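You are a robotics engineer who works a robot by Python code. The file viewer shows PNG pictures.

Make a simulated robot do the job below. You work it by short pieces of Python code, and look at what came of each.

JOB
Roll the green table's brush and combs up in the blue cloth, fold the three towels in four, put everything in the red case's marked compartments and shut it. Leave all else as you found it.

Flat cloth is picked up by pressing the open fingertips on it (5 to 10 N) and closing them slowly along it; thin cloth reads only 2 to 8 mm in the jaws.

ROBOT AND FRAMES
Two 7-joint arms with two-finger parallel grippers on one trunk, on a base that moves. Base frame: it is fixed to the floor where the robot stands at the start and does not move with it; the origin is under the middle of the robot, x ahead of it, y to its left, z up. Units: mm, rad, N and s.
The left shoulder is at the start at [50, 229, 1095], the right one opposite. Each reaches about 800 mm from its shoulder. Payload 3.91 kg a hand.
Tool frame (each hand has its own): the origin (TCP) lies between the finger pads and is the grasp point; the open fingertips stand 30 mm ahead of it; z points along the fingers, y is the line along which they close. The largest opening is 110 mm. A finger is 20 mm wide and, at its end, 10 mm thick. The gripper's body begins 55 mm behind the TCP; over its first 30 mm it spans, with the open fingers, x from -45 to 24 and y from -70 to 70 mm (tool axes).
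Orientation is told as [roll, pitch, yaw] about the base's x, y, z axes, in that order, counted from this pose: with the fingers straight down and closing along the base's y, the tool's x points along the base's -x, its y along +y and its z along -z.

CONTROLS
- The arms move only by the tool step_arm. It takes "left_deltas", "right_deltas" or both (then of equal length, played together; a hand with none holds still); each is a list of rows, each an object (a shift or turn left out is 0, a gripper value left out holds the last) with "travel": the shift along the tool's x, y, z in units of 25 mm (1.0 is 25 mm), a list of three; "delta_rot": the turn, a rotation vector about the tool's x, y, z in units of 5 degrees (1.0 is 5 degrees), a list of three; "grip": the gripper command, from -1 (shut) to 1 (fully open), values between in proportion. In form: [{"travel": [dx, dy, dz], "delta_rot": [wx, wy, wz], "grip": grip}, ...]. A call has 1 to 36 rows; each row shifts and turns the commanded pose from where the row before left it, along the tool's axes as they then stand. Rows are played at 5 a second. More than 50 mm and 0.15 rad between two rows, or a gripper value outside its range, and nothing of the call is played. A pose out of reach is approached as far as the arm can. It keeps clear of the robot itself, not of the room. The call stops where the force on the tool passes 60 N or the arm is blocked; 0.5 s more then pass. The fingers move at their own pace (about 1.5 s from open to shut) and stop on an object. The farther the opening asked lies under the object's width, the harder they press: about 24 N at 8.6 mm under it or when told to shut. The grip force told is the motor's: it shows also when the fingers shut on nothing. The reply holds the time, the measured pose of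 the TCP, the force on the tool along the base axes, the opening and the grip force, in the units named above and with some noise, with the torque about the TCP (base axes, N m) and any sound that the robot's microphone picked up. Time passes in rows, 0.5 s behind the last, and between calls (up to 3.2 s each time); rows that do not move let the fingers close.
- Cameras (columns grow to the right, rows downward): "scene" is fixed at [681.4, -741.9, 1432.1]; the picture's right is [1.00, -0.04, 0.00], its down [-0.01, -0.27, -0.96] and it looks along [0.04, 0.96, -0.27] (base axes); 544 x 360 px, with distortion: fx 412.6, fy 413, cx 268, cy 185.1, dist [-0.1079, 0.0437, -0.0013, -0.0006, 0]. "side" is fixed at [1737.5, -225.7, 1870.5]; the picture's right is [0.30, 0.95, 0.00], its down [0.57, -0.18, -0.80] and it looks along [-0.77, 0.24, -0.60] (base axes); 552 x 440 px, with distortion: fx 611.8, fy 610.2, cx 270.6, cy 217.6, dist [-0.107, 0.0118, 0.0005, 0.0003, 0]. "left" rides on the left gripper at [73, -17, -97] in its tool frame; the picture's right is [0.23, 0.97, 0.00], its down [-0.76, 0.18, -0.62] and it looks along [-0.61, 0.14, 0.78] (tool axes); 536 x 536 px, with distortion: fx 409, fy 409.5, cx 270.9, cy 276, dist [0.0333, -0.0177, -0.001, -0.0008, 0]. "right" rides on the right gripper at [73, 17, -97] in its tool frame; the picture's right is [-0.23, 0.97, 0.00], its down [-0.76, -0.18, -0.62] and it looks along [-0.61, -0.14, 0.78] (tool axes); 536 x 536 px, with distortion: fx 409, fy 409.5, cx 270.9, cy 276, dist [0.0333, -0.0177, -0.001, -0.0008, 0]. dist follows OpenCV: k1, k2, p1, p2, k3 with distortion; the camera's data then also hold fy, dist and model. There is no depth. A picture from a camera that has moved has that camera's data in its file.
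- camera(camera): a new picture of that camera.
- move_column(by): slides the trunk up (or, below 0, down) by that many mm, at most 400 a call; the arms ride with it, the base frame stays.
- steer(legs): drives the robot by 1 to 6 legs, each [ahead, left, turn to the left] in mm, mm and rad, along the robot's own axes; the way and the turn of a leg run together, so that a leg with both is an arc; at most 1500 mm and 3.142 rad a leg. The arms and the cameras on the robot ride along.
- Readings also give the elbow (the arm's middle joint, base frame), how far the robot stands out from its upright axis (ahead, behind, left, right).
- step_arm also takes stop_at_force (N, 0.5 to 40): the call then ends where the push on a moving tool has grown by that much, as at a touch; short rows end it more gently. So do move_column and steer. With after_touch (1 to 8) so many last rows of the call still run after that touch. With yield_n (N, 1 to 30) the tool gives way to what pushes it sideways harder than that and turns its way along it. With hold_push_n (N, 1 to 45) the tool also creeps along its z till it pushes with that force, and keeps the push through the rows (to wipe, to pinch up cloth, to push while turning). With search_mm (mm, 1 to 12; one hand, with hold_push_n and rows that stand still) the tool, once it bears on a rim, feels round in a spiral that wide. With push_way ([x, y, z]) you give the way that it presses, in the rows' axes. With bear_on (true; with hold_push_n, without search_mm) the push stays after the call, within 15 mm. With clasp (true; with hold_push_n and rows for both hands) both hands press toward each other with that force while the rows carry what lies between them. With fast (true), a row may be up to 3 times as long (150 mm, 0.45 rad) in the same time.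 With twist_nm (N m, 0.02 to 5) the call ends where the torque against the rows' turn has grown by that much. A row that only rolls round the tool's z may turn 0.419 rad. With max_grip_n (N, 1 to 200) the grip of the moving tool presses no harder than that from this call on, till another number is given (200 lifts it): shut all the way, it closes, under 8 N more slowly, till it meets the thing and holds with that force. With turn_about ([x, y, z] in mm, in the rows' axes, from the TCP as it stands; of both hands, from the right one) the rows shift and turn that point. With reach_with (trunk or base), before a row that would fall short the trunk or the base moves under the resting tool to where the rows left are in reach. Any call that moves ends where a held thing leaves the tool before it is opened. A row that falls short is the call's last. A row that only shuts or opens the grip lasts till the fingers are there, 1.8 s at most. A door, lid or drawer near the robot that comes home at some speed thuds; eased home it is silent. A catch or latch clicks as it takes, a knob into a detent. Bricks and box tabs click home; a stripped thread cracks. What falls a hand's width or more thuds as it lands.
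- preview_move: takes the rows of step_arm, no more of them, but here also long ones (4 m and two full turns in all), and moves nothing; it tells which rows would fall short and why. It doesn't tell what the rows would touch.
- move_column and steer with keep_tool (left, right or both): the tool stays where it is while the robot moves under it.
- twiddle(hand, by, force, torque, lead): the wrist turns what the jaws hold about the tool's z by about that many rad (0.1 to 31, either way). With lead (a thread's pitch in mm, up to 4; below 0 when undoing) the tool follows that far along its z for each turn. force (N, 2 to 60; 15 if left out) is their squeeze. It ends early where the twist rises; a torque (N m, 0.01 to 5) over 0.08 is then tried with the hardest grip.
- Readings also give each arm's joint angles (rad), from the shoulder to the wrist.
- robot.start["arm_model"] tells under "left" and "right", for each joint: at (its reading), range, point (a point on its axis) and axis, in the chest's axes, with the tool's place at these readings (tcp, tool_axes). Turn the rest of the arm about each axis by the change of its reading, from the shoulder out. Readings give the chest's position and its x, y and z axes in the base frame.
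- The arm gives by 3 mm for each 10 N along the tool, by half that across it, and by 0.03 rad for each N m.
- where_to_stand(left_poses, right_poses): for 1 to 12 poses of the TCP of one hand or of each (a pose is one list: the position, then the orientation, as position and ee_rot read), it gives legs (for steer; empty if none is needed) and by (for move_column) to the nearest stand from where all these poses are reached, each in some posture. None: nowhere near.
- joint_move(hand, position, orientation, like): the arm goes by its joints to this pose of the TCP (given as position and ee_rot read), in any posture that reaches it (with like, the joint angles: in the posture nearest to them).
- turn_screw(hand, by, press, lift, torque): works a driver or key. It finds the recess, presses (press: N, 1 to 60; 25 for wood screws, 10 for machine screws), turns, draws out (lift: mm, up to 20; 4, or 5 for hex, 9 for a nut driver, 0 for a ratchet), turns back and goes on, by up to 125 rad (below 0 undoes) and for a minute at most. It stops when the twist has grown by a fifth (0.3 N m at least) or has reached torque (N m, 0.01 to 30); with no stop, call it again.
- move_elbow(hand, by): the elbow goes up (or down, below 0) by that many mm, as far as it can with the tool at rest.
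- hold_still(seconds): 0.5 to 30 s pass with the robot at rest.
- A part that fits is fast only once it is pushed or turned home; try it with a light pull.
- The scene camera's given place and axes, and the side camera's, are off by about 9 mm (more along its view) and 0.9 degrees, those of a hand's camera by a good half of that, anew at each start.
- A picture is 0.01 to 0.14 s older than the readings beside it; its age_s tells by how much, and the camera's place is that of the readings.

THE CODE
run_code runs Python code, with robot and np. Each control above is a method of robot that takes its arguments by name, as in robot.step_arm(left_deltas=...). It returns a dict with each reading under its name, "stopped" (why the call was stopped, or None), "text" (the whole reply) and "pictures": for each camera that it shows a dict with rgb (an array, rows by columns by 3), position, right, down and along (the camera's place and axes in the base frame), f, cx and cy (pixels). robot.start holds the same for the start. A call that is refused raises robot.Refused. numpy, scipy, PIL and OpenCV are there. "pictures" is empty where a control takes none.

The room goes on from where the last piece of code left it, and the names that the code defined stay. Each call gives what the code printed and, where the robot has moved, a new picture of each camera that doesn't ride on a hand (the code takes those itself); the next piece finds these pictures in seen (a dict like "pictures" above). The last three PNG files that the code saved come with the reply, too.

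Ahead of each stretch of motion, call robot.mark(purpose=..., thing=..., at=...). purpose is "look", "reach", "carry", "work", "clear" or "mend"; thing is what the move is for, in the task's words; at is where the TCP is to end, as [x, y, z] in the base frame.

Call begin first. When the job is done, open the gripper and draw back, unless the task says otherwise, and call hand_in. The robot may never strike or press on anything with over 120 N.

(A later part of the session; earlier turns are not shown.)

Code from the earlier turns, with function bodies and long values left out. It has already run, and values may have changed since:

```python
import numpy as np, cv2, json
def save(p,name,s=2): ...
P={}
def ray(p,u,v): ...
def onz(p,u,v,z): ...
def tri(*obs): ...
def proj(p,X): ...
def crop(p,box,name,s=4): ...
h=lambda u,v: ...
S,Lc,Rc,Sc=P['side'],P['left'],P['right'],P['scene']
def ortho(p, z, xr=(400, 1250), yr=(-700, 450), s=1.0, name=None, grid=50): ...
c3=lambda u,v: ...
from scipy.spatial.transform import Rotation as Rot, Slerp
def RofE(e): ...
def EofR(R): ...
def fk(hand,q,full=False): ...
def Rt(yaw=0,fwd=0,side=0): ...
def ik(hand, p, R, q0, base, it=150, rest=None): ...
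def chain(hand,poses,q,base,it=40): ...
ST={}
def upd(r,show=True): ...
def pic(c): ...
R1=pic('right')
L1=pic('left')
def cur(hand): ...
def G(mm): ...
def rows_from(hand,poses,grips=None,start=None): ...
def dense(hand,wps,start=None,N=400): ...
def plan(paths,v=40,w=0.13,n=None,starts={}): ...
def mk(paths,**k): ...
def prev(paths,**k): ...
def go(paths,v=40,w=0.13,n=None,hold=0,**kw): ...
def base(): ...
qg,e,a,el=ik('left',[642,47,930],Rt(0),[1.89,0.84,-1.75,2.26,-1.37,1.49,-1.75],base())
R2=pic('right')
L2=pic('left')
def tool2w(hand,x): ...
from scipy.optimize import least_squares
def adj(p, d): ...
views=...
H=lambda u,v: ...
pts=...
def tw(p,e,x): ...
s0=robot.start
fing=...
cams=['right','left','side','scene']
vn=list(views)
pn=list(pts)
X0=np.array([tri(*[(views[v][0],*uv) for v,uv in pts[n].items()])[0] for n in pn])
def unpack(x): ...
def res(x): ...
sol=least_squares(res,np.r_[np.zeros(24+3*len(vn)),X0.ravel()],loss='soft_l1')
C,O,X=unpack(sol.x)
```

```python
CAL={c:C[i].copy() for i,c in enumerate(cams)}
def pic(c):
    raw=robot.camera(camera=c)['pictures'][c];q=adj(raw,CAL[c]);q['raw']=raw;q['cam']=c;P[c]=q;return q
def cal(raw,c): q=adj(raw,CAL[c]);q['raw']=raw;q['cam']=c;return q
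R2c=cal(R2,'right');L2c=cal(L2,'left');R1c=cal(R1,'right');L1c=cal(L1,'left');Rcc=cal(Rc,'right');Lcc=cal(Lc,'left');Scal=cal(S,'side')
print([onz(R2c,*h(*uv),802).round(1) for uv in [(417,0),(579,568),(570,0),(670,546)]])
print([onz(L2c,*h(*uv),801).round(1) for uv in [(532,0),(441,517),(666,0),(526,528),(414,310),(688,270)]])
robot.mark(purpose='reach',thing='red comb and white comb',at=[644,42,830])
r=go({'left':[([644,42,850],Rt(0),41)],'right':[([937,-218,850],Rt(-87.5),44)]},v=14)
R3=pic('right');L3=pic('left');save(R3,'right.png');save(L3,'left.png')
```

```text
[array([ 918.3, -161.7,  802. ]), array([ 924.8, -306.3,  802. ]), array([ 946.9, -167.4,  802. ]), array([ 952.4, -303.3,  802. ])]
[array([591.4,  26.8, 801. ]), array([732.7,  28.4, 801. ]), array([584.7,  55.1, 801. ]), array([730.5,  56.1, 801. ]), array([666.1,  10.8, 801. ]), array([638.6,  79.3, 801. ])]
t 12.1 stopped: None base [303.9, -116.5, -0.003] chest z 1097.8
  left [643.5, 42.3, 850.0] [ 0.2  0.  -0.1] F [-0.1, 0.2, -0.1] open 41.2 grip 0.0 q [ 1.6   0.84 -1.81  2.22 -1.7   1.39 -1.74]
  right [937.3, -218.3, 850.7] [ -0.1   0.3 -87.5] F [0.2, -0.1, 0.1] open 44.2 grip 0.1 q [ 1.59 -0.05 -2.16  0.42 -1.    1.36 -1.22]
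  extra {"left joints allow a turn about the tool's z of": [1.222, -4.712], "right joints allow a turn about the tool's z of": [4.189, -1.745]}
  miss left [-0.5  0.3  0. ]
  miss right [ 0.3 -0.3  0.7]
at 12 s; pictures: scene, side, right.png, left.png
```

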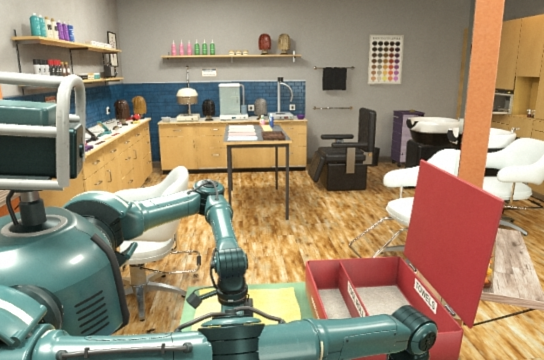

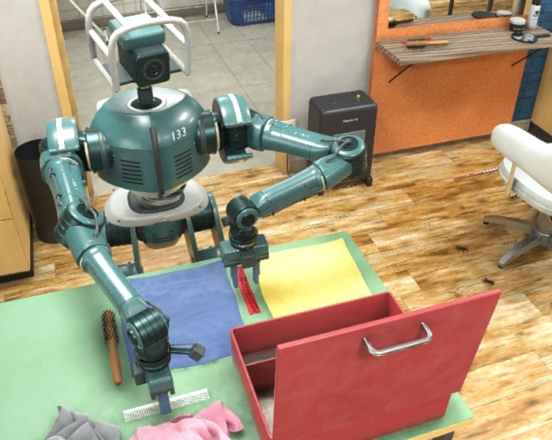

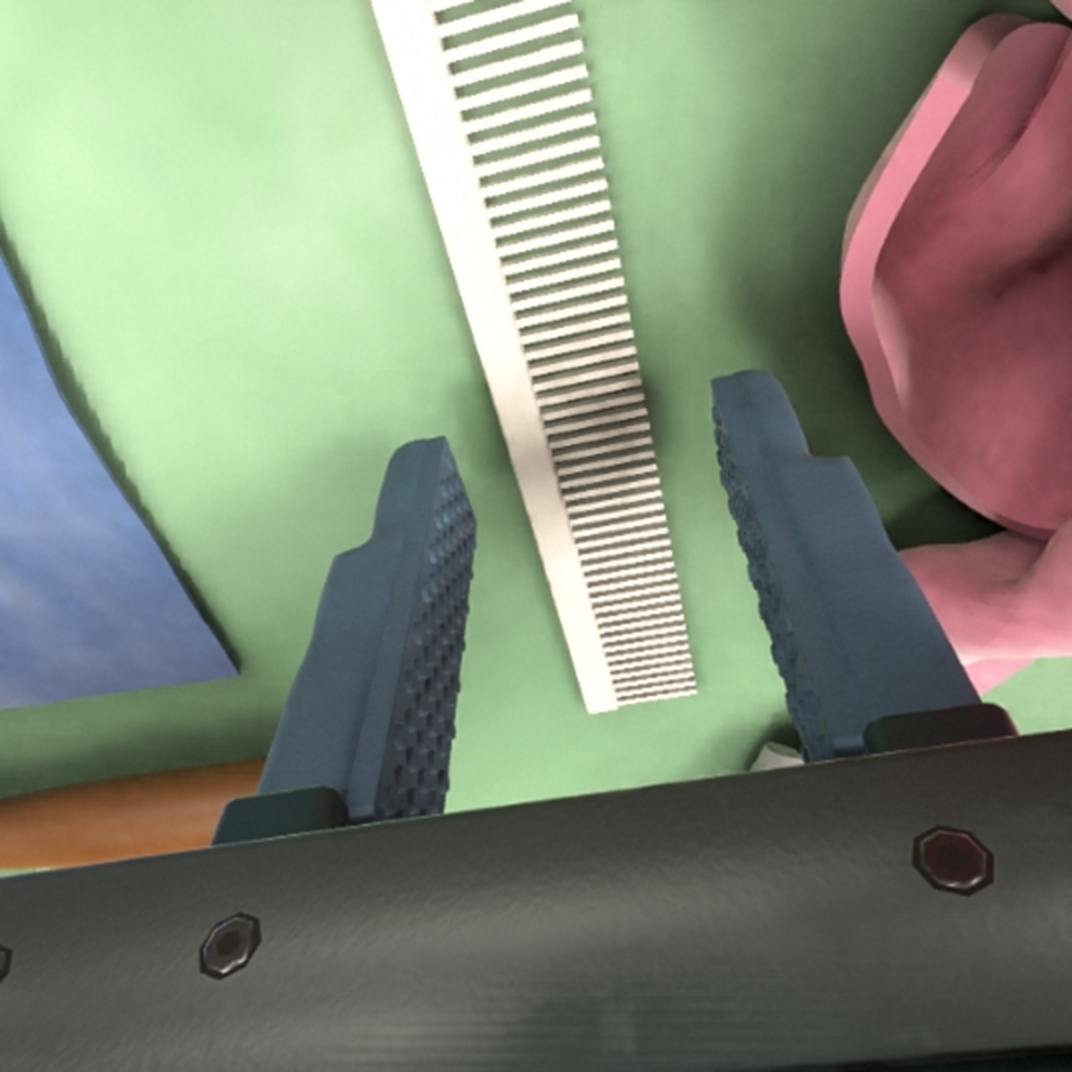

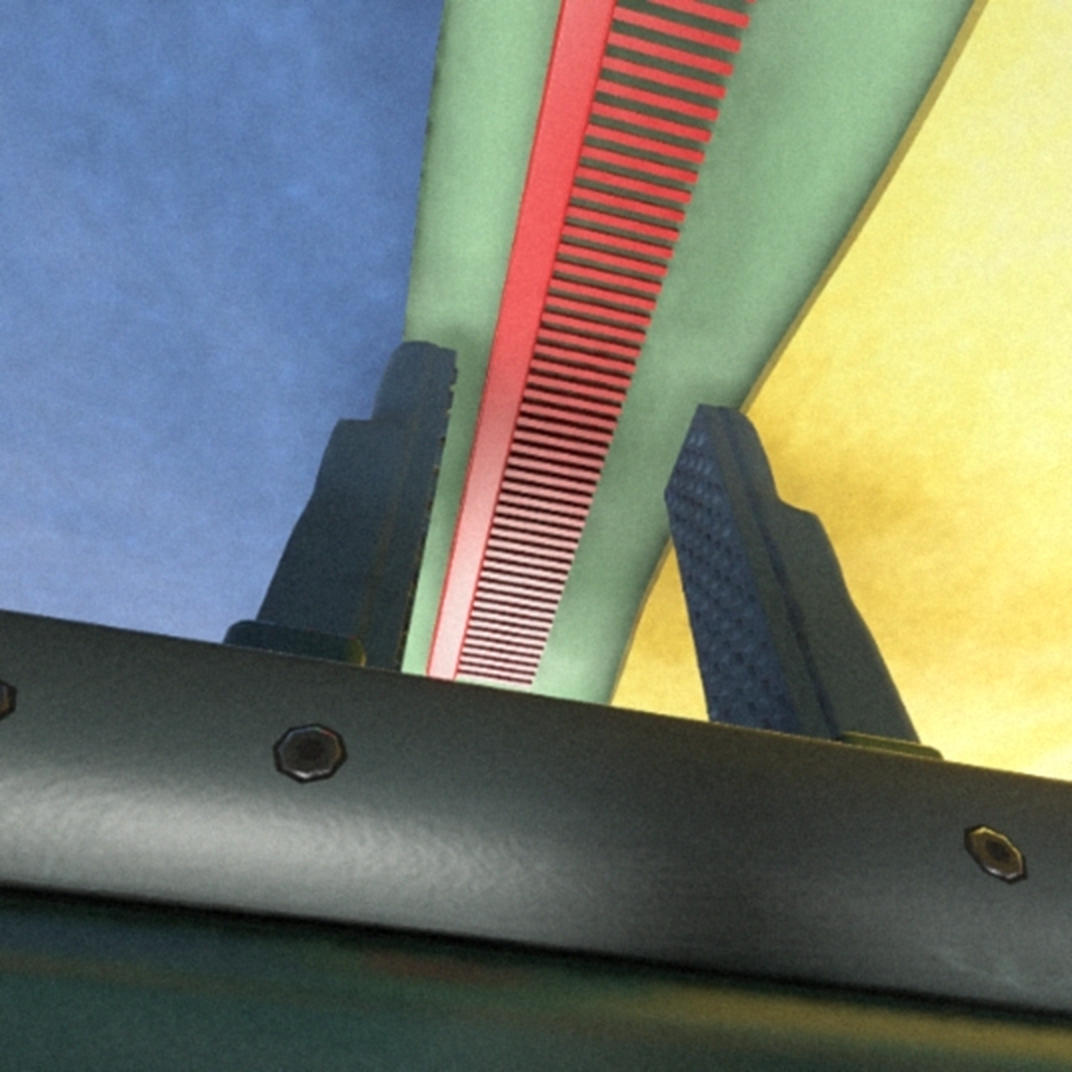

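```python
def touch(hand,dist,step=4,f=3,after=None,**kw):
    p,R=cur(hand);n=int(np.ceil(dist/step));d=(R.T@np.array([0,0,-1.])*dist/n/25).tolist()
    rows=[{'travel':d} for _ in range(n)]
    if after: rows+=after;kw['after_touch']=len(after)
    return upd(robot.step_arm(**{hand+'_deltas':rows},stop_at_force=f,**kw))
robot.mark(purpose='reach',thing='red comb',at=[644,42,829])
r=touch('left',28,f=2.5)
robot.mark(purpose='reach',thing='white comb',at=[937,-218,829])
r=touch('right',28,f=2.5)
```

```text
t 14.0 stopped: stopped in row 7 (left hand): the force on the tool changed by as much as was asked; the commanded pose now lies on the row's line, as far along as the tool got base [303.9, -116.5, -0.003] chest z 1097.5
  left [643.7, 42.7, 829.1] [ 0.2  0.  -0.1] F [0.2, 0.0, 0.7] open 41.2 grip 0.0 q [ 1.55  0.83 -1.84  2.21 -1.75  1.36 -1.74]
  right [937.2, -218.2, 850.6] [ -0.1   0.3 -87.5] F [0.3, 0.0, -0.1] open 44.2 grip 0.1 q [ 1.59 -0.04 -2.16  0.42 -1.    1.36 -1.22]
  extra {"left joints allow a turn about the tool's z of": [1.222, -4.712], 'stopped in row 7 (left hand)': "the force on the tool changed by as much as was asked; the commanded pose now lies on the row's line, as far along as the tool got"}
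t 15.8 stopped: stopped in row 7 (right hand): the force on the tool changed by as much as was asked; the commanded pose now lies on the row's line, as far along as the tool got base [303.9, -116.5, -0.003] chest z 1097.5
  left [643.5, 42.8, 829.1] [ 0.3  0.1 -0.1] F [-0.3, 0.2, 0.5] open 40.9 grip 0.1 q [ 1.55  0.83 -1.84  2.21 -1.75  1.36 -1.74]
  right [937.1, -217.1, 831.8] [ -0.2   0.3 -87.4] F [-0.2, 0.2, 0.3] open 44.2 grip 0.0 q [ 1.54 -0.07 -2.16  0.36 -1.01  1.35 -1.24]
  extra {"right joints allow a turn about the tool's z of": [4.189, -1.745], 'stopped in row 7 (right hand)': "the force on the tool changed by as much as was asked; the commanded pose now lies on the row's line, as far along as the tool got"}
at 16 s; pictures: scene, side
```

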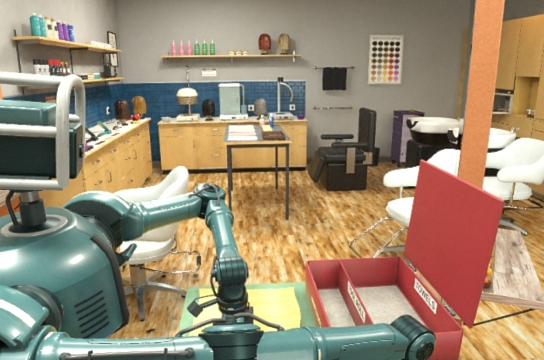

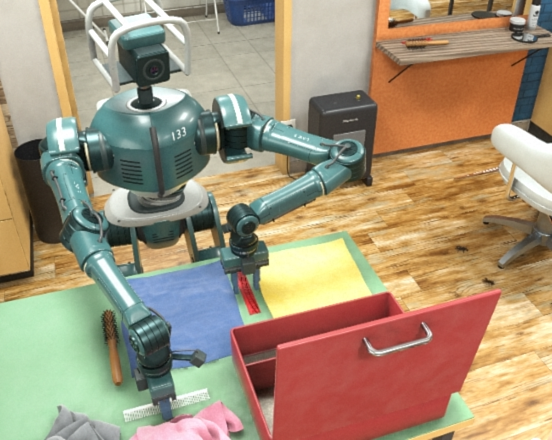

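```python
def quiet_upd(r,show=True):
    for k,v in r.items():
        if k not in('pictures','text'): ST[k]=v
    if show:
        print('t',r.get('clock'),'stopped:',r.get('stopped'),'base',r.get('robot x, y, heading'),'chest z',ST['chest position'][2])
        for hnd in('left','right'):
            print(' ',hnd,r[hnd+'_position'],np.degrees(r[hnd+'_ee_rot']).round(1),'F',r[hnd+'_wrist_force'],'open',r[hnd+'_opening'],'grip',r[hnd+'_finger_force'],'q',np.round(r[hnd+'_joint angles'],2))
        extra={k:v for k,v in r.items() if k not in robot.start and 'joints allow' not in k and not k.startswith('stopped')}
        if extra: print('  extra',extra)
    return r
upd=quiet_upd
r=upd(robot.step_arm(left_deltas=[{'grip':-1}],right_deltas=[{'grip':-1}],max_grip_n=10))
R3=pic('right');L3=pic('left');save(R3,'right.png',1);save(L3,'left.png',1)
```

```text
t 17.2 stopped: None base [303.9, -116.5, -0.003] chest z 1097.6
  left [643.6, 42.7, 829.1] [ 0.3  0.1 -0.1] F [-0.1, 0.0, 0.1] open 27.4 grip 9.2 q [ 1.55  0.83 -1.84  2.21 -1.75  1.36 -1.74]
  right [937.3, -218.1, 831.8] [ -0.2   0.3 -87.5] F [0.0, -0.2, 0.0] open 27.4 grip 8.7 q [ 1.55 -0.07 -2.16  0.37 -1.01  1.35 -1.24]
  extra {'left_mean force': [-0.06, 0.14, 0.1], 'right_mean force': [-0.03, -0.06, 0.08]}
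at 17 s; pictures: scene, side, right.png, left.png
```

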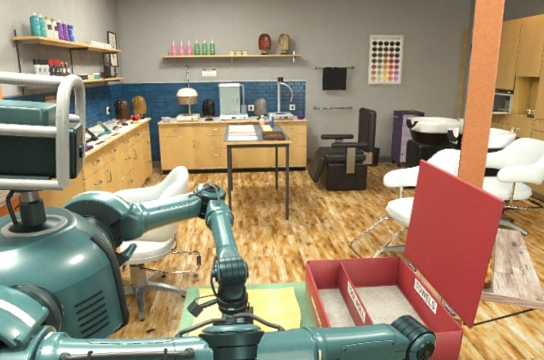

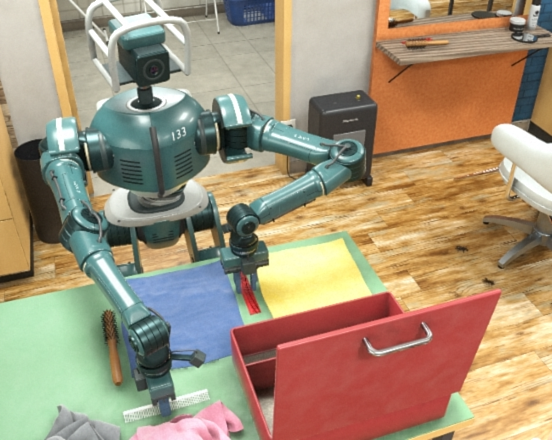

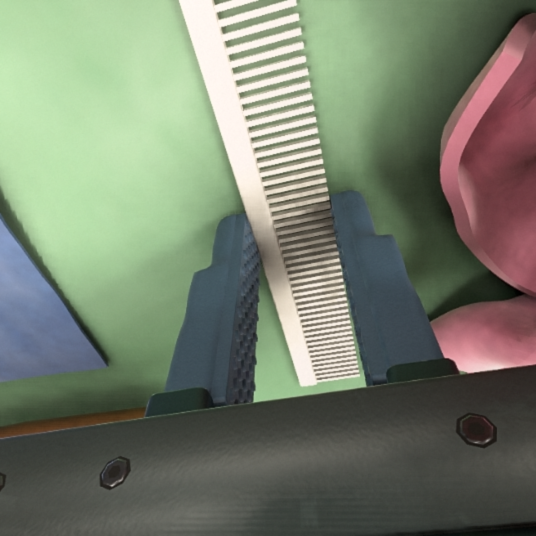

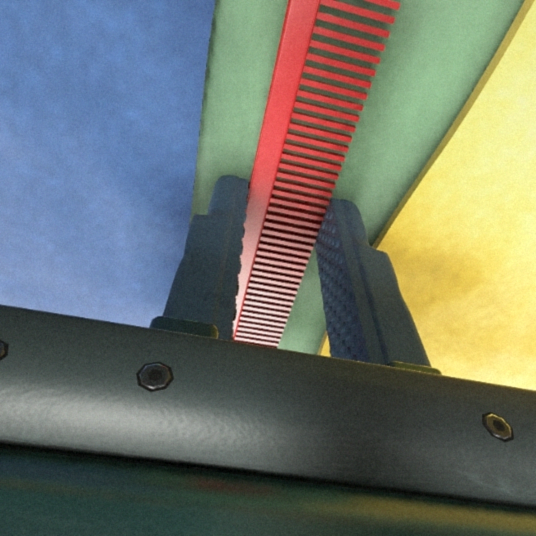

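```python
XI=655;YC=-129
pa={'left':[([644,36,865],Rt(3)),([652,-70,880],Rt(60)),([XI,YC+2,852],Rt(90)),([XI,YC+2,835],Rt(90))],
    'right':[([930,-218,865],Rt(-87.5)),([900,-222,885],Rt(-88)),([885,-224,890],Rt(-89)),([880,-224,890],Rt(-90))]}
prev(pa,v=25)
robot.mark(purpose='carry',thing='red comb onto the blue cloth',at=[XI,YC+2,833])
r=go(pa,v=25)
L3=pic('left');save(L3,'left.png',2)
```

```text
15 rows: every row is in reach
t 20.7 stopped: None base [303.9, -116.5, -0.003] chest z 1096.8
  left [655.1, -127.1, 835.0] [ 0.   0.  89.8] F [-0.1, 0.0, -0.1] open 27.4 grip 8.8 q [ 1.51  0.26 -1.74  1.88 -1.69  1.41  0.06]
  right [879.6, -223.7, 889.8] [  0.    0.1 -90.1] F [0.1, -0.2, -0.2] open 27.4 grip 8.1 q [ 1.84  0.21 -2.18  1.08 -1.05  1.24 -0.87]
  miss left [ 0.1 -0.1  0. ]
  miss right [-0.4  0.3 -0.2]
at 21 s; pictures: scene, side, left.png
```

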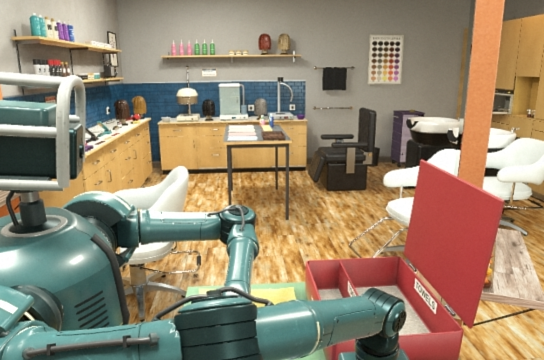

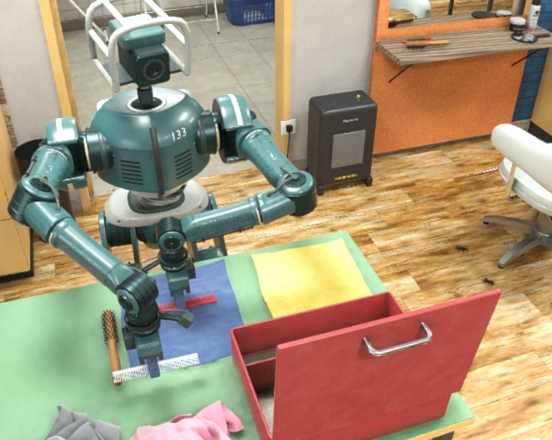

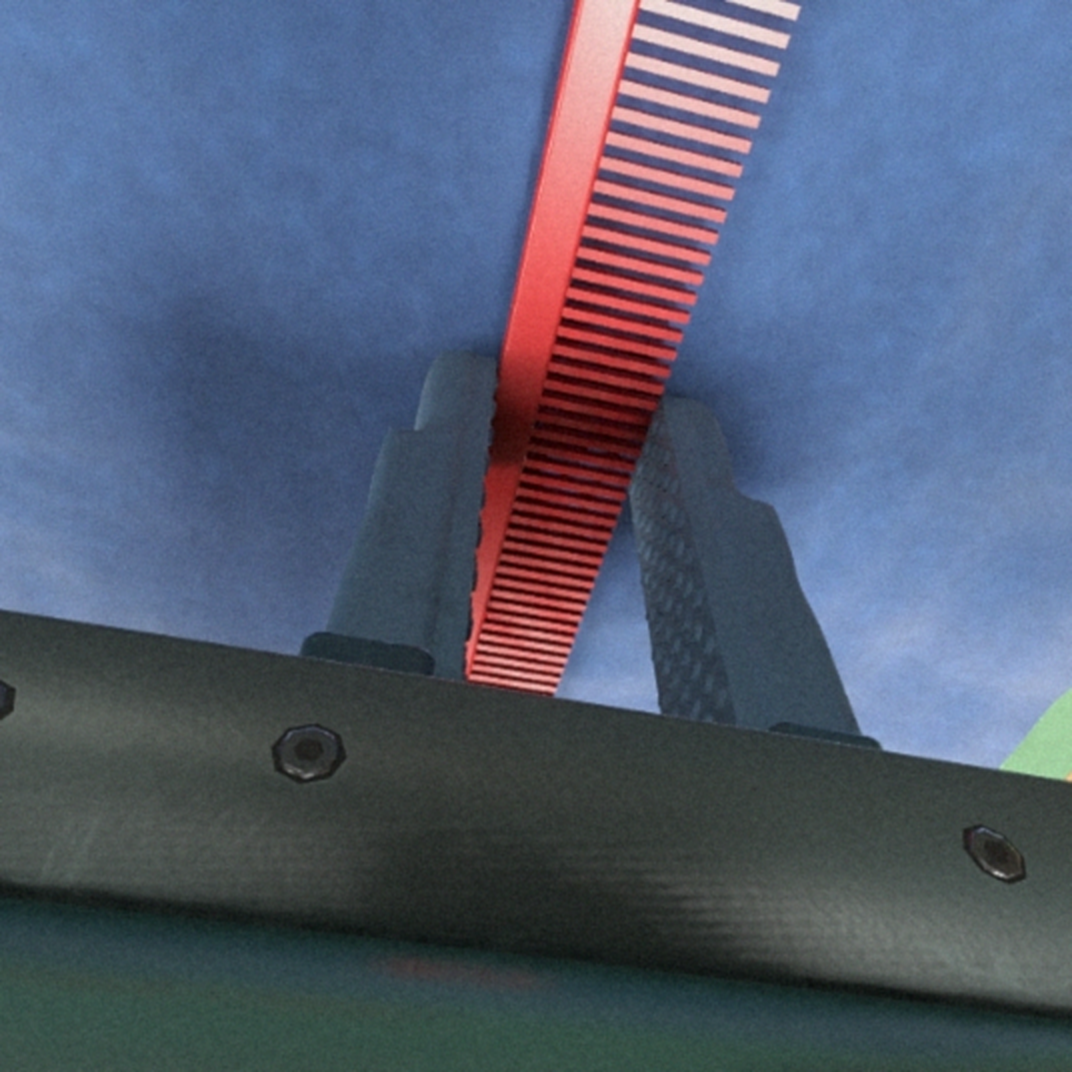

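```python
def grip_to(d,n=2,**kw):
    return upd(robot.step_arm(**{hh+'_deltas':[{'grip':G(mm)}]+[{} for _ in range(n-1)] for hh,mm in d.items()},**kw))
r=upd(robot.step_arm(left_deltas=[{'travel':[0,0,2/25]},{'grip':G(40)}]))
robot.mark(purpose='carry',thing='white comb onto the blue cloth',at=[XI,-136,839])
pa={'left':[([XI,YC+4,875],Rt(90)),([630,-20,915],Rt(90)),([585,70,920],Rt(90)),([575,80,920],Rt(90))],
    'right':[([870,-224,890],Rt(-90)),([790,-215,890],Rt(-90)),([XI+4,-140,865],Rt(-90)),([XI,-136,843],Rt(-90))]}
prev(pa,v=30)
r=go(pa,v=30)
R3=pic('right');save(R3,'right.png',2)
```

```text
t 21.3 stopped: None base [303.9, -116.5, -0.003] chest z 1096.8
  left [655.0, -127.1, 833.1] [ 0.   0.  90.1] F [-0.1, -0.1, -0.1] open 40.3 grip 0.0 q [ 1.5   0.26 -1.74  1.88 -1.69  1.41  0.07]
  right [879.7, -223.9, 890.0] [  0.1   0.1 -90.1] F [0.3, -0.2, -0.1] open 27.4 grip 7.8 q [ 1.84  0.21 -2.18  1.08 -1.05  1.24 -0.87]
13 rows: every row is in reach
t 24.5 stopped: None base [303.9, -116.5, -0.003] chest z 1097.3
  left [576.2, 80.8, 920.1] [-0.1  0.  90. ] F [-0.1, 0.0, 0.0] open 40.3 grip 0.0 q [ 1.68  1.08 -1.62  2.51 -1.51  1.56 -0.14]
  right [655.1, -136.1, 842.5] [ -0.2   0.1 -90. ] F [-0.1, -0.2, 0.0] open 27.4 grip 7.6 q [ 1.98  0.15 -2.2   1.94 -1.33  0.92  0.  ]
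  miss left [1.2 0.8 0.1]
  miss right [ 0.1 -0.1 -0.5]
at 25 s; pictures: scene, side, right.png
```

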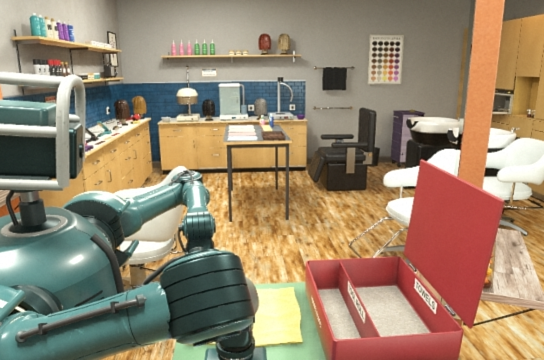

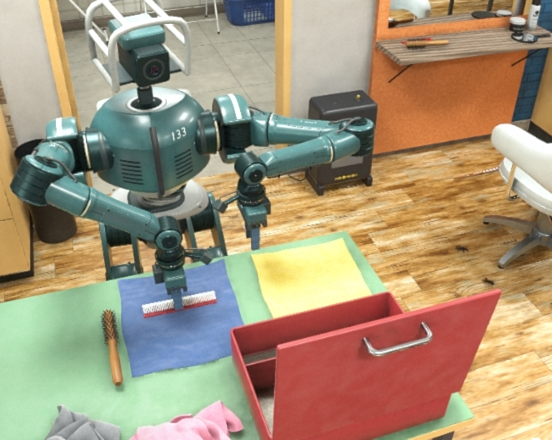

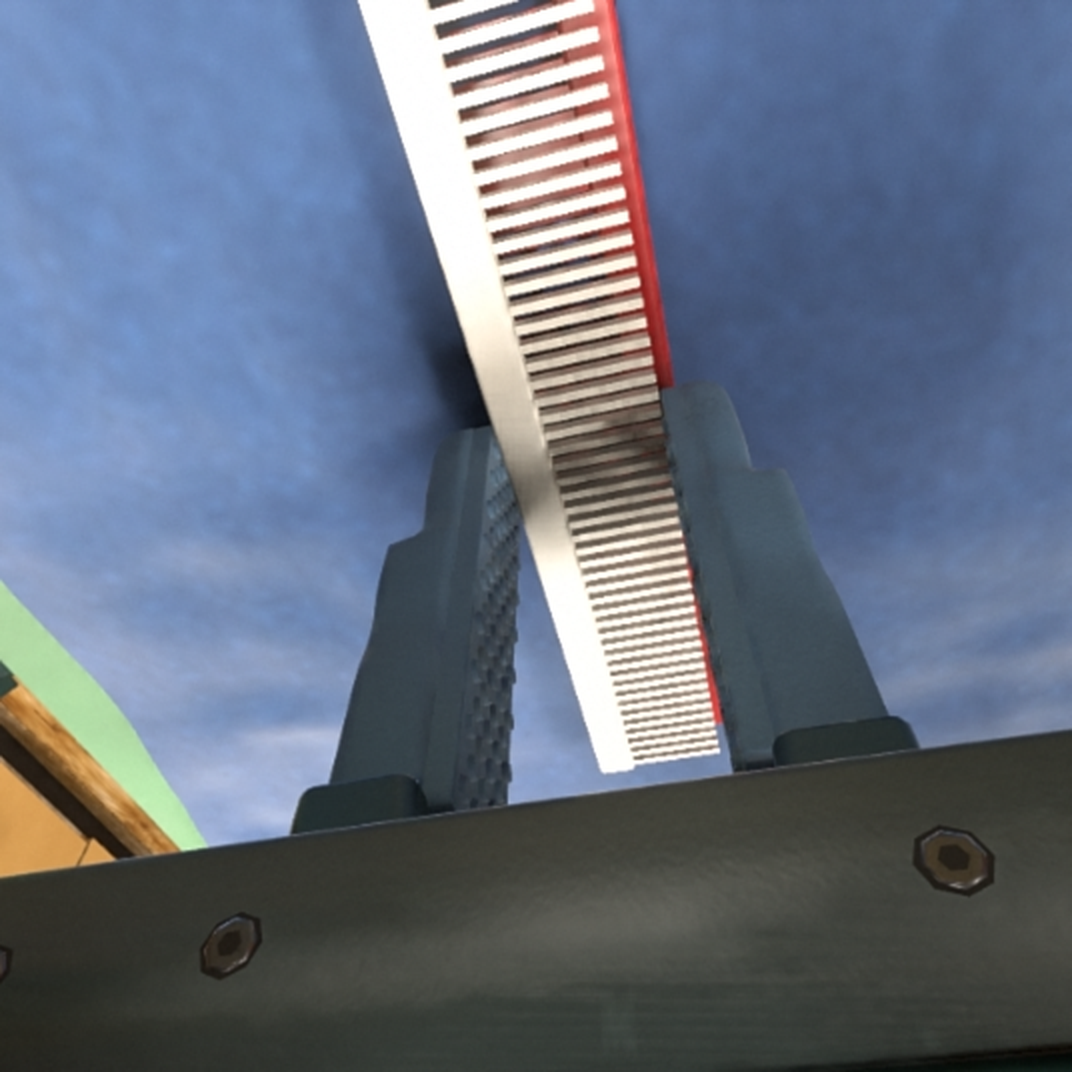

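```python
print('brush end',tri((Rcc,*h(485,714)),(R1c,*h(535,388)),(Scal,*h(236,762))))
print('brush tip',tri((Rcc,*h(404,525)),(Scal,*h(217,632))))
print('junction',tri((Rcc,*h(447,630)),(R1c,*h(486,212))))
p,R=cur('right')
rows=rows_from('right',[([658.5,-135,840],Rt(-90)),([658.5,-135,837.5],Rt(-90))])+[{'grip':G(40)}]
r=upd(robot.step_arm(right_deltas=rows))
robot.mark(purpose='reach',thing='brush',at=[768,-303,834])
pa={'right':[([659,-137,872],Rt(-90)),([715,-240,900],Rt(-42),46),([768,-302,872],Rt(0),46)]}
r=go(pa,v=35)
R4=pic('right');save(R4,'right.png',2)
```

```text
brush end (array([ 858.7, -303.4,  818.5]), [0.3, 0.6, 0.9])
brush tip (array([ 649.7, -305.1,  810.3]), [1.1, 1.1])
junction (array([ 746.3, -302.8,  825.1]), [0.4, 0.4])
t 25.4 stopped: None base [303.9, -116.5, -0.003] chest z 1098.3
  left [576.3, 80.6, 920.0] [ 0.  0. 90.] F [0.0, 0.0, -0.1] open 40.3 grip 0.1 q [ 1.67  1.08 -1.62  2.51 -1.52  1.55 -0.14]
  right [658.9, -135.8, 837.2] [  0.2  -0.3 -90.1] F [0.1, -0.2, 0.1] open 40.6 grip 0.0 q [ 1.98  0.13 -2.22  1.92 -1.33  0.9   0.  ]
t 28.9 stopped: None base [303.9, -116.5, -0.003] chest z 1097.2
  left [576.4, 80.8, 920.1] [-0.1  0.  90. ] F [-0.1, -0.2, -0.1] open 40.3 grip 0.1 q [ 1.68  1.08 -1.62  2.51 -1.51  1.56 -0.14]
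  right [768.2, -301.0, 872.1] [0.3 0.1 0.3] F [-0.2, 0.0, -0.1] open 46.5 grip 0.1 q [ 1.9   0.65 -2.13  1.74 -1.35  1.18 -2.18]
  miss right [0.2 1.  0.1]
at 29 s; pictures: scene, side, right.png
```

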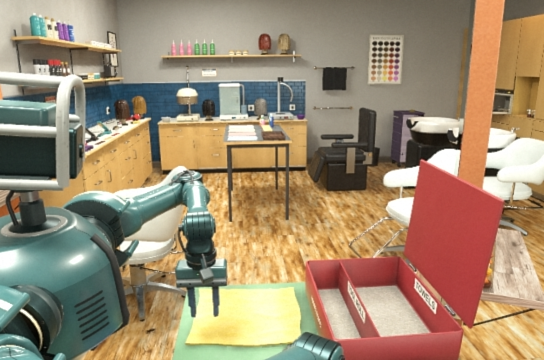

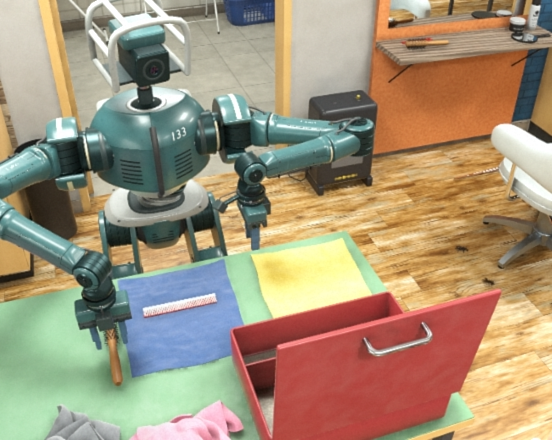

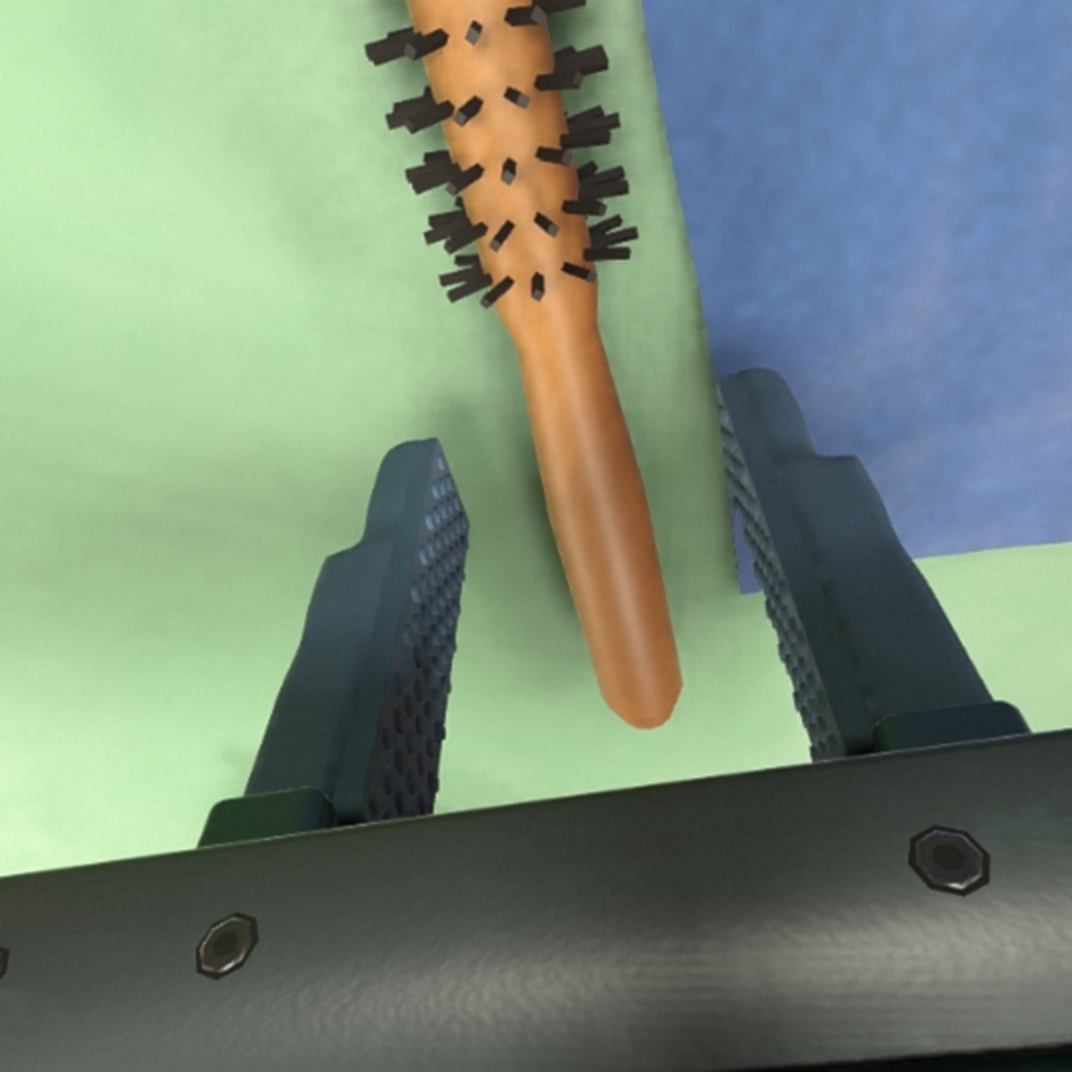

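```python
print([onz(R4,*h(*uv),818).round(1) for uv in [(557,330),(600,520),(645,715),(480,10)]])
r=go({'right':[([766,-302.5,835],Rt(0),40)]},v=14)
r=upd(robot.step_arm(right_deltas=[{'grip':-1}],max_grip_n=20))
robot.mark(purpose='carry',thing='brush onto the blue cloth',at=[659,-143,847])
pa={'right':[([762,-298,875],Rt(-3)),([700,-215,895],Rt(-52)),([659,-145,872],Rt(-90)),([659,-143,853],Rt(-90))]}
r=go(pa,v=25,w=0.12)
R4=pic('right');save(R4,'right.png',2)
```

```text
[array([ 755., -302.,  818.]), array([ 799.8, -302.2,  818. ]), array([ 866.2, -302.4,  818. ]), array([ 704.4, -302.5,  818. ])]
t 30.2 stopped: None base [303.9, -116.5, -0.003] chest z 1097.2
  left [576.3, 80.7, 920.1] [-0.1  0.  90. ] F [-0.1, -0.1, -0.1] open 40.3 grip 0.1 q [ 1.68  1.08 -1.62  2.51 -1.51  1.56 -0.14]
  right [766.1, -302.6, 834.2] [-0.2  0.2 -0.2] F [0.0, -0.3, 0.1] open 39.5 grip 0.1 q [ 1.83  0.63 -2.16  1.73 -1.41  1.12 -2.14]
  miss right [ 0.1 -0.1 -0.8]
t 31.3 stopped: None base [303.9, -116.5, -0.003] chest z 1097.2
  left [576.3, 80.7, 920.1] [-0.1  0.  90. ] F [-0.1, -0.3, -0.1] open 40.3 grip 0.1 q [ 1.68  1.08 -1.62  2.51 -1.51  1.56 -0.14]
  right [766.1, -302.6, 834.3] [-0.2  0.2 -0.2] F [-0.1, 0.0, 0.0] open 21.3 grip 18.8 q [ 1.83  0.63 -2.16  1.73 -1.41  1.12 -2.14]
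  extra {'left_mean force': [-0.15, -0.23, -0.05], 'right_mean force': [-0.03, -0.1, 0.06]}
t 35.1 stopped: None base [303.9, -116.5, -0.003] chest z 1096.9
  left [576.4, 80.6, 920.1] [-0.1  0.  90. ] F [0.1, -0.2, -0.1] open 40.3 grip 0.0 q [ 1.68  1.08 -1.62  2.51 -1.51  1.56 -0.14]
  right [658.7, -143.4, 853.0] [  0.3   0.  -89.8] F [0.1, -0.2, -0.7] open 21.3 grip 18.1 q [ 2.    0.19 -2.18  1.96 -1.33  0.95 -0.02]
  miss right [-0.3 -0.4  0. ]
at 35 s; pictures: scene, side, right.png
```

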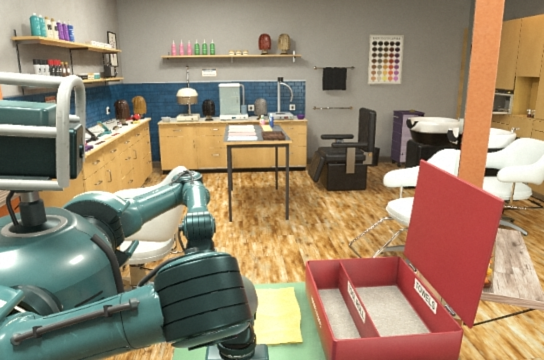

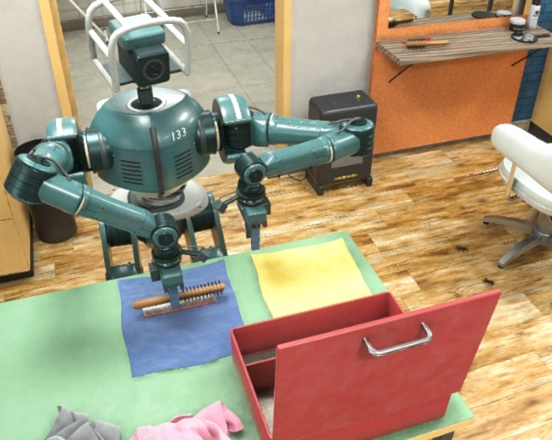

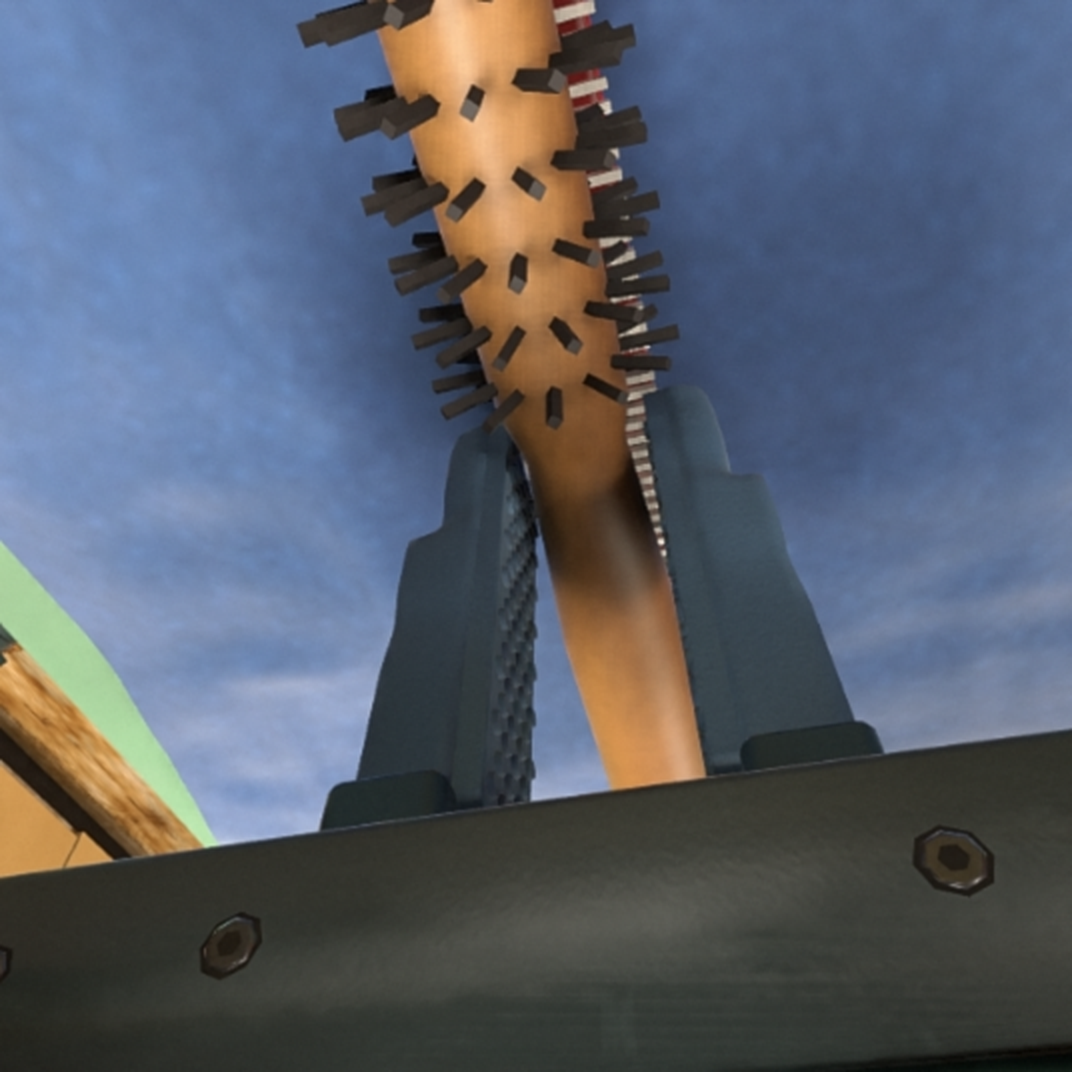

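```python
r=upd(robot.camera(camera='side'))
print(ST['right_position'],ST['right_opening'])
robot.mark(purpose='carry',thing='brush onto the blue cloth',at=[659,-143,845])
r=touch('right',12,step=2,f=1.2)
```

```text
t None stopped: None base None chest z 1096.9
Traceback (most recent call last):
  File "code19", line 2, in <module>
    r=upd(robot.camera(camera='side'))
  File "code14", line 8, in quiet_upd
    print(' ',hnd,r[hnd+'_position'],np.degrees(r[hnd+'_ee_rot']).round(1),'F',r[hnd+'_wrist_force'],'open',r[hnd+'_opening'],'grip',r[hnd+'_finger_force'],'q',np.round(r[hnd+'_joint angles'],2))
                  ~^^^^^^^^^^^^^^^^^
KeyError: 'left_position'
at 35 s; pictures: none, as the robot has not moved
```

```python
print(ST['right_position'],ST['right_opening'])
robot.mark(purpose='carry',thing='brush onto the blue cloth',at=[659,-143,845])
r=touch('right',12,step=2,f=1.2)
```

```text
[658.7, -143.4, 853.0] 21.3
t 36.9 stopped: stopped in row 6 (right hand): the force on the tool changed by as much as was asked; the commanded pose now lies on the row's line, as far along as the tool got base [303.9, -116.5, -0.003] chest z 1096.8
  left [576.2, 80.7, 920.0] [-0.1  0.  90. ] F [0.0, -0.2, -0.1] open 40.3 grip 0.0 q [ 1.68  1.08 -1.62  2.51 -1.51  1.56 -0.14]
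  right [658.5, -143.1, 843.4] [  0.3   0.1 -89.7] F [-0.2, -0.1, 0.5] open 21.3 grip 18.5 q [ 1.98  0.18 -2.2   1.95 -1.35  0.94 -0.01]
at 37 s; pictures: scene, side
```

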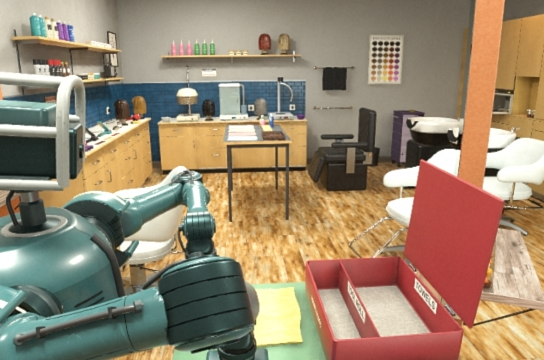

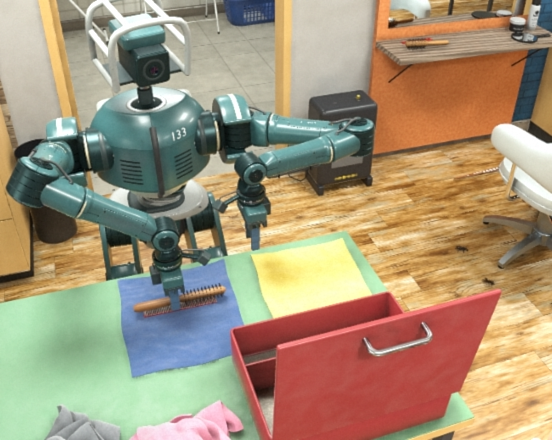

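```python
robot.mark(purpose='clear',thing='brush',at=[659,-143,843])
r=upd(robot.step_arm(right_deltas=[{'grip':G(25)},{'grip':G(30)},{'grip':G(38)}]))
R4=pic('right');save(R4,'right.png',2)
S1=pic('side');crop(S1,(100,240,260,390),'a.png',6)
```

```text
t 37.9 stopped: None base [303.9, -116.5, -0.003] chest z 1096.9
  left [576.3, 80.7, 920.1] [-0.1  0.  90. ] F [0.0, -0.1, -0.2] open 40.3 grip 0.1 q [ 1.68  1.08 -1.62  2.51 -1.51  1.56 -0.14]
  right [658.6, -143.1, 843.3] [  0.3   0.  -89.7] F [0.0, 0.0, -0.2] open 38.4 grip 0.0 q [ 1.98  0.18 -2.2   1.95 -1.35  0.94 -0.01]
  extra {'left_mean force': [0.02, -0.17, -0.14], 'right_mean force': [0.02, -0.19, 0.1]}
at 39 s; pictures: scene, side, right.png, a.png
```

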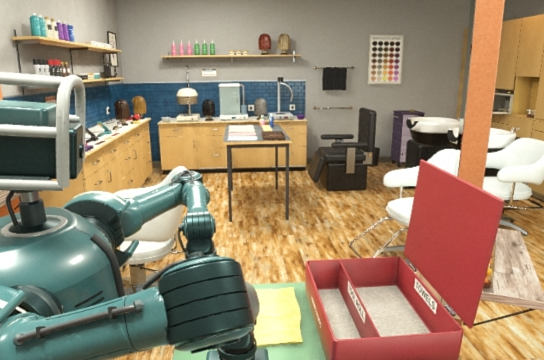

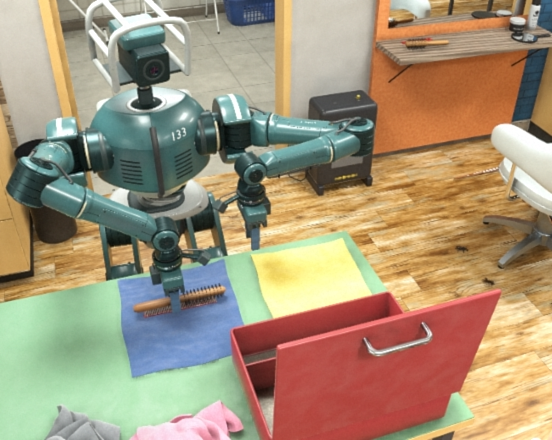

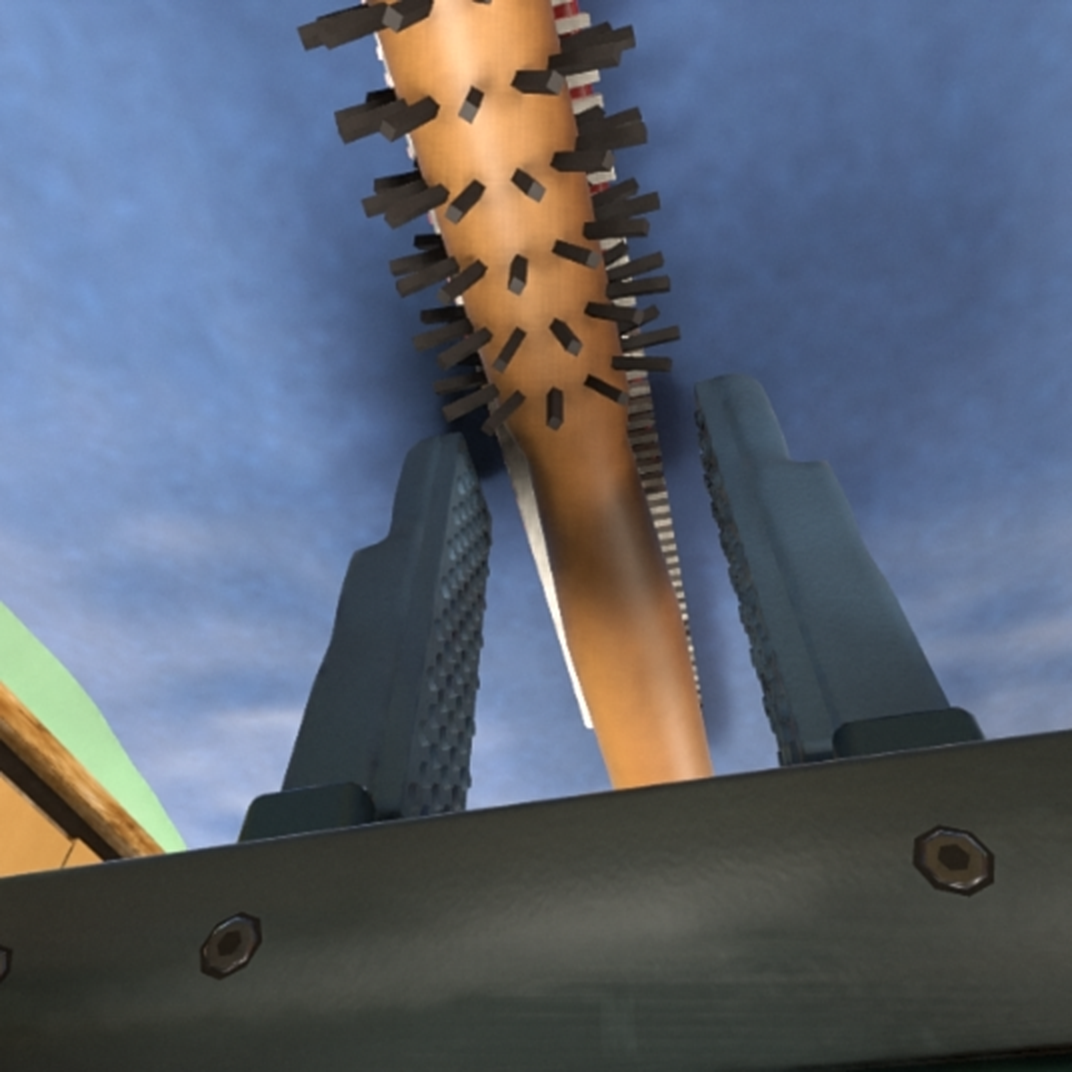

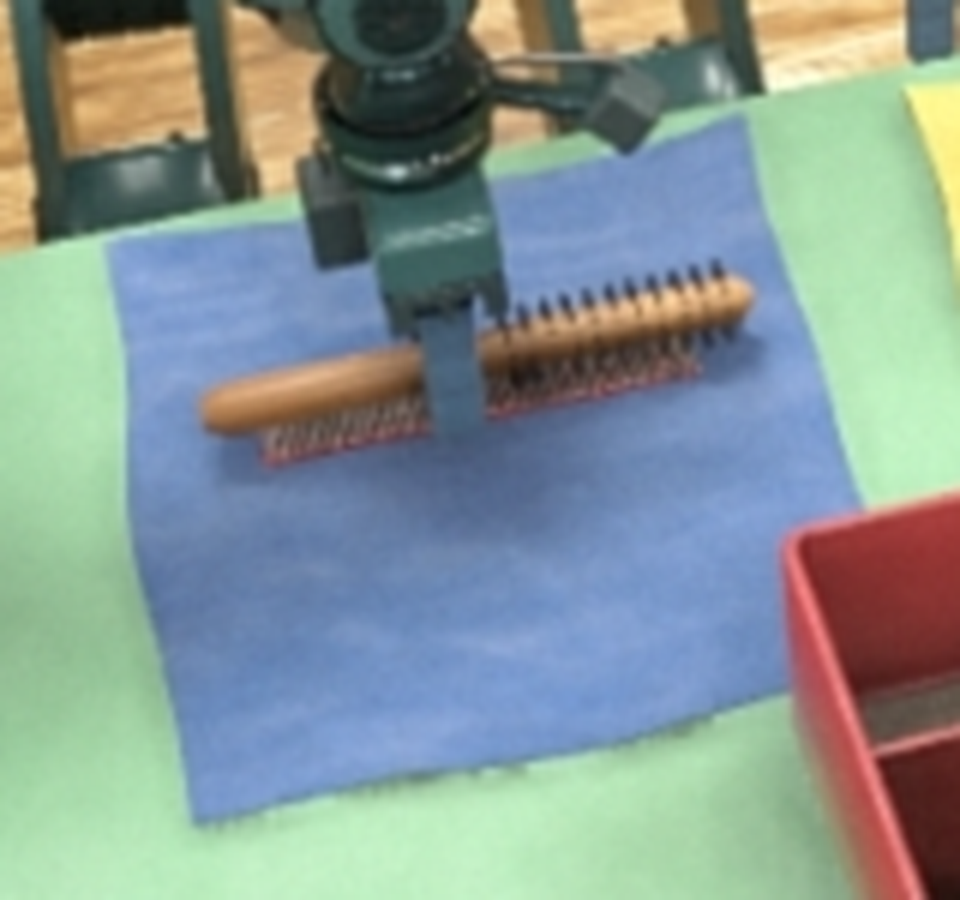

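```python
pa={'right':[([658,-146,888],Rt(-90),38),([590,-215,892],Rt(-90),36),([553,-236,850],Rt(-90),36)],
    'left':[([574,70,918],Rt(90),38),([560,10,890],Rt(90),36),([553,-22,850],Rt(90),36)]}
r=prev(pa,v=30)
if 'every row' in r['text']:
    robot.mark(purpose='reach',thing='near edge of the blue cloth',at=[553,-236,833])
    r=go(pa,v=30)
    R4=pic('right');L4=pic('left');save(R4,'right.png',2);save(L4,'left.png',2)
```

```text
8 rows: every row is in reach
t 45.0 stopped: None base [303.9, -116.5, -0.003] chest z 1097.0
  left [553.3, -22.8, 849.8] [ 0.  -0.1 90.1] F [0.0, -0.2, 0.1] open 37.5 grip 0.1 q [ 1.49  0.6  -1.75  2.43 -1.78  1.48  0.28]
  right [552.3, -235.1, 850.1] [  0.   -0.1 -90.1] F [0.1, -0.2, 0.2] open 35.3 grip 0.2 q [ 2.06  0.45 -2.29  2.47 -1.66  0.93  0.31]
  miss right [-0.7  0.9  0.1]
  miss left [ 0.3 -0.8 -0.2]
at 46 s; pictures: scene, side, right.png, left.png
```

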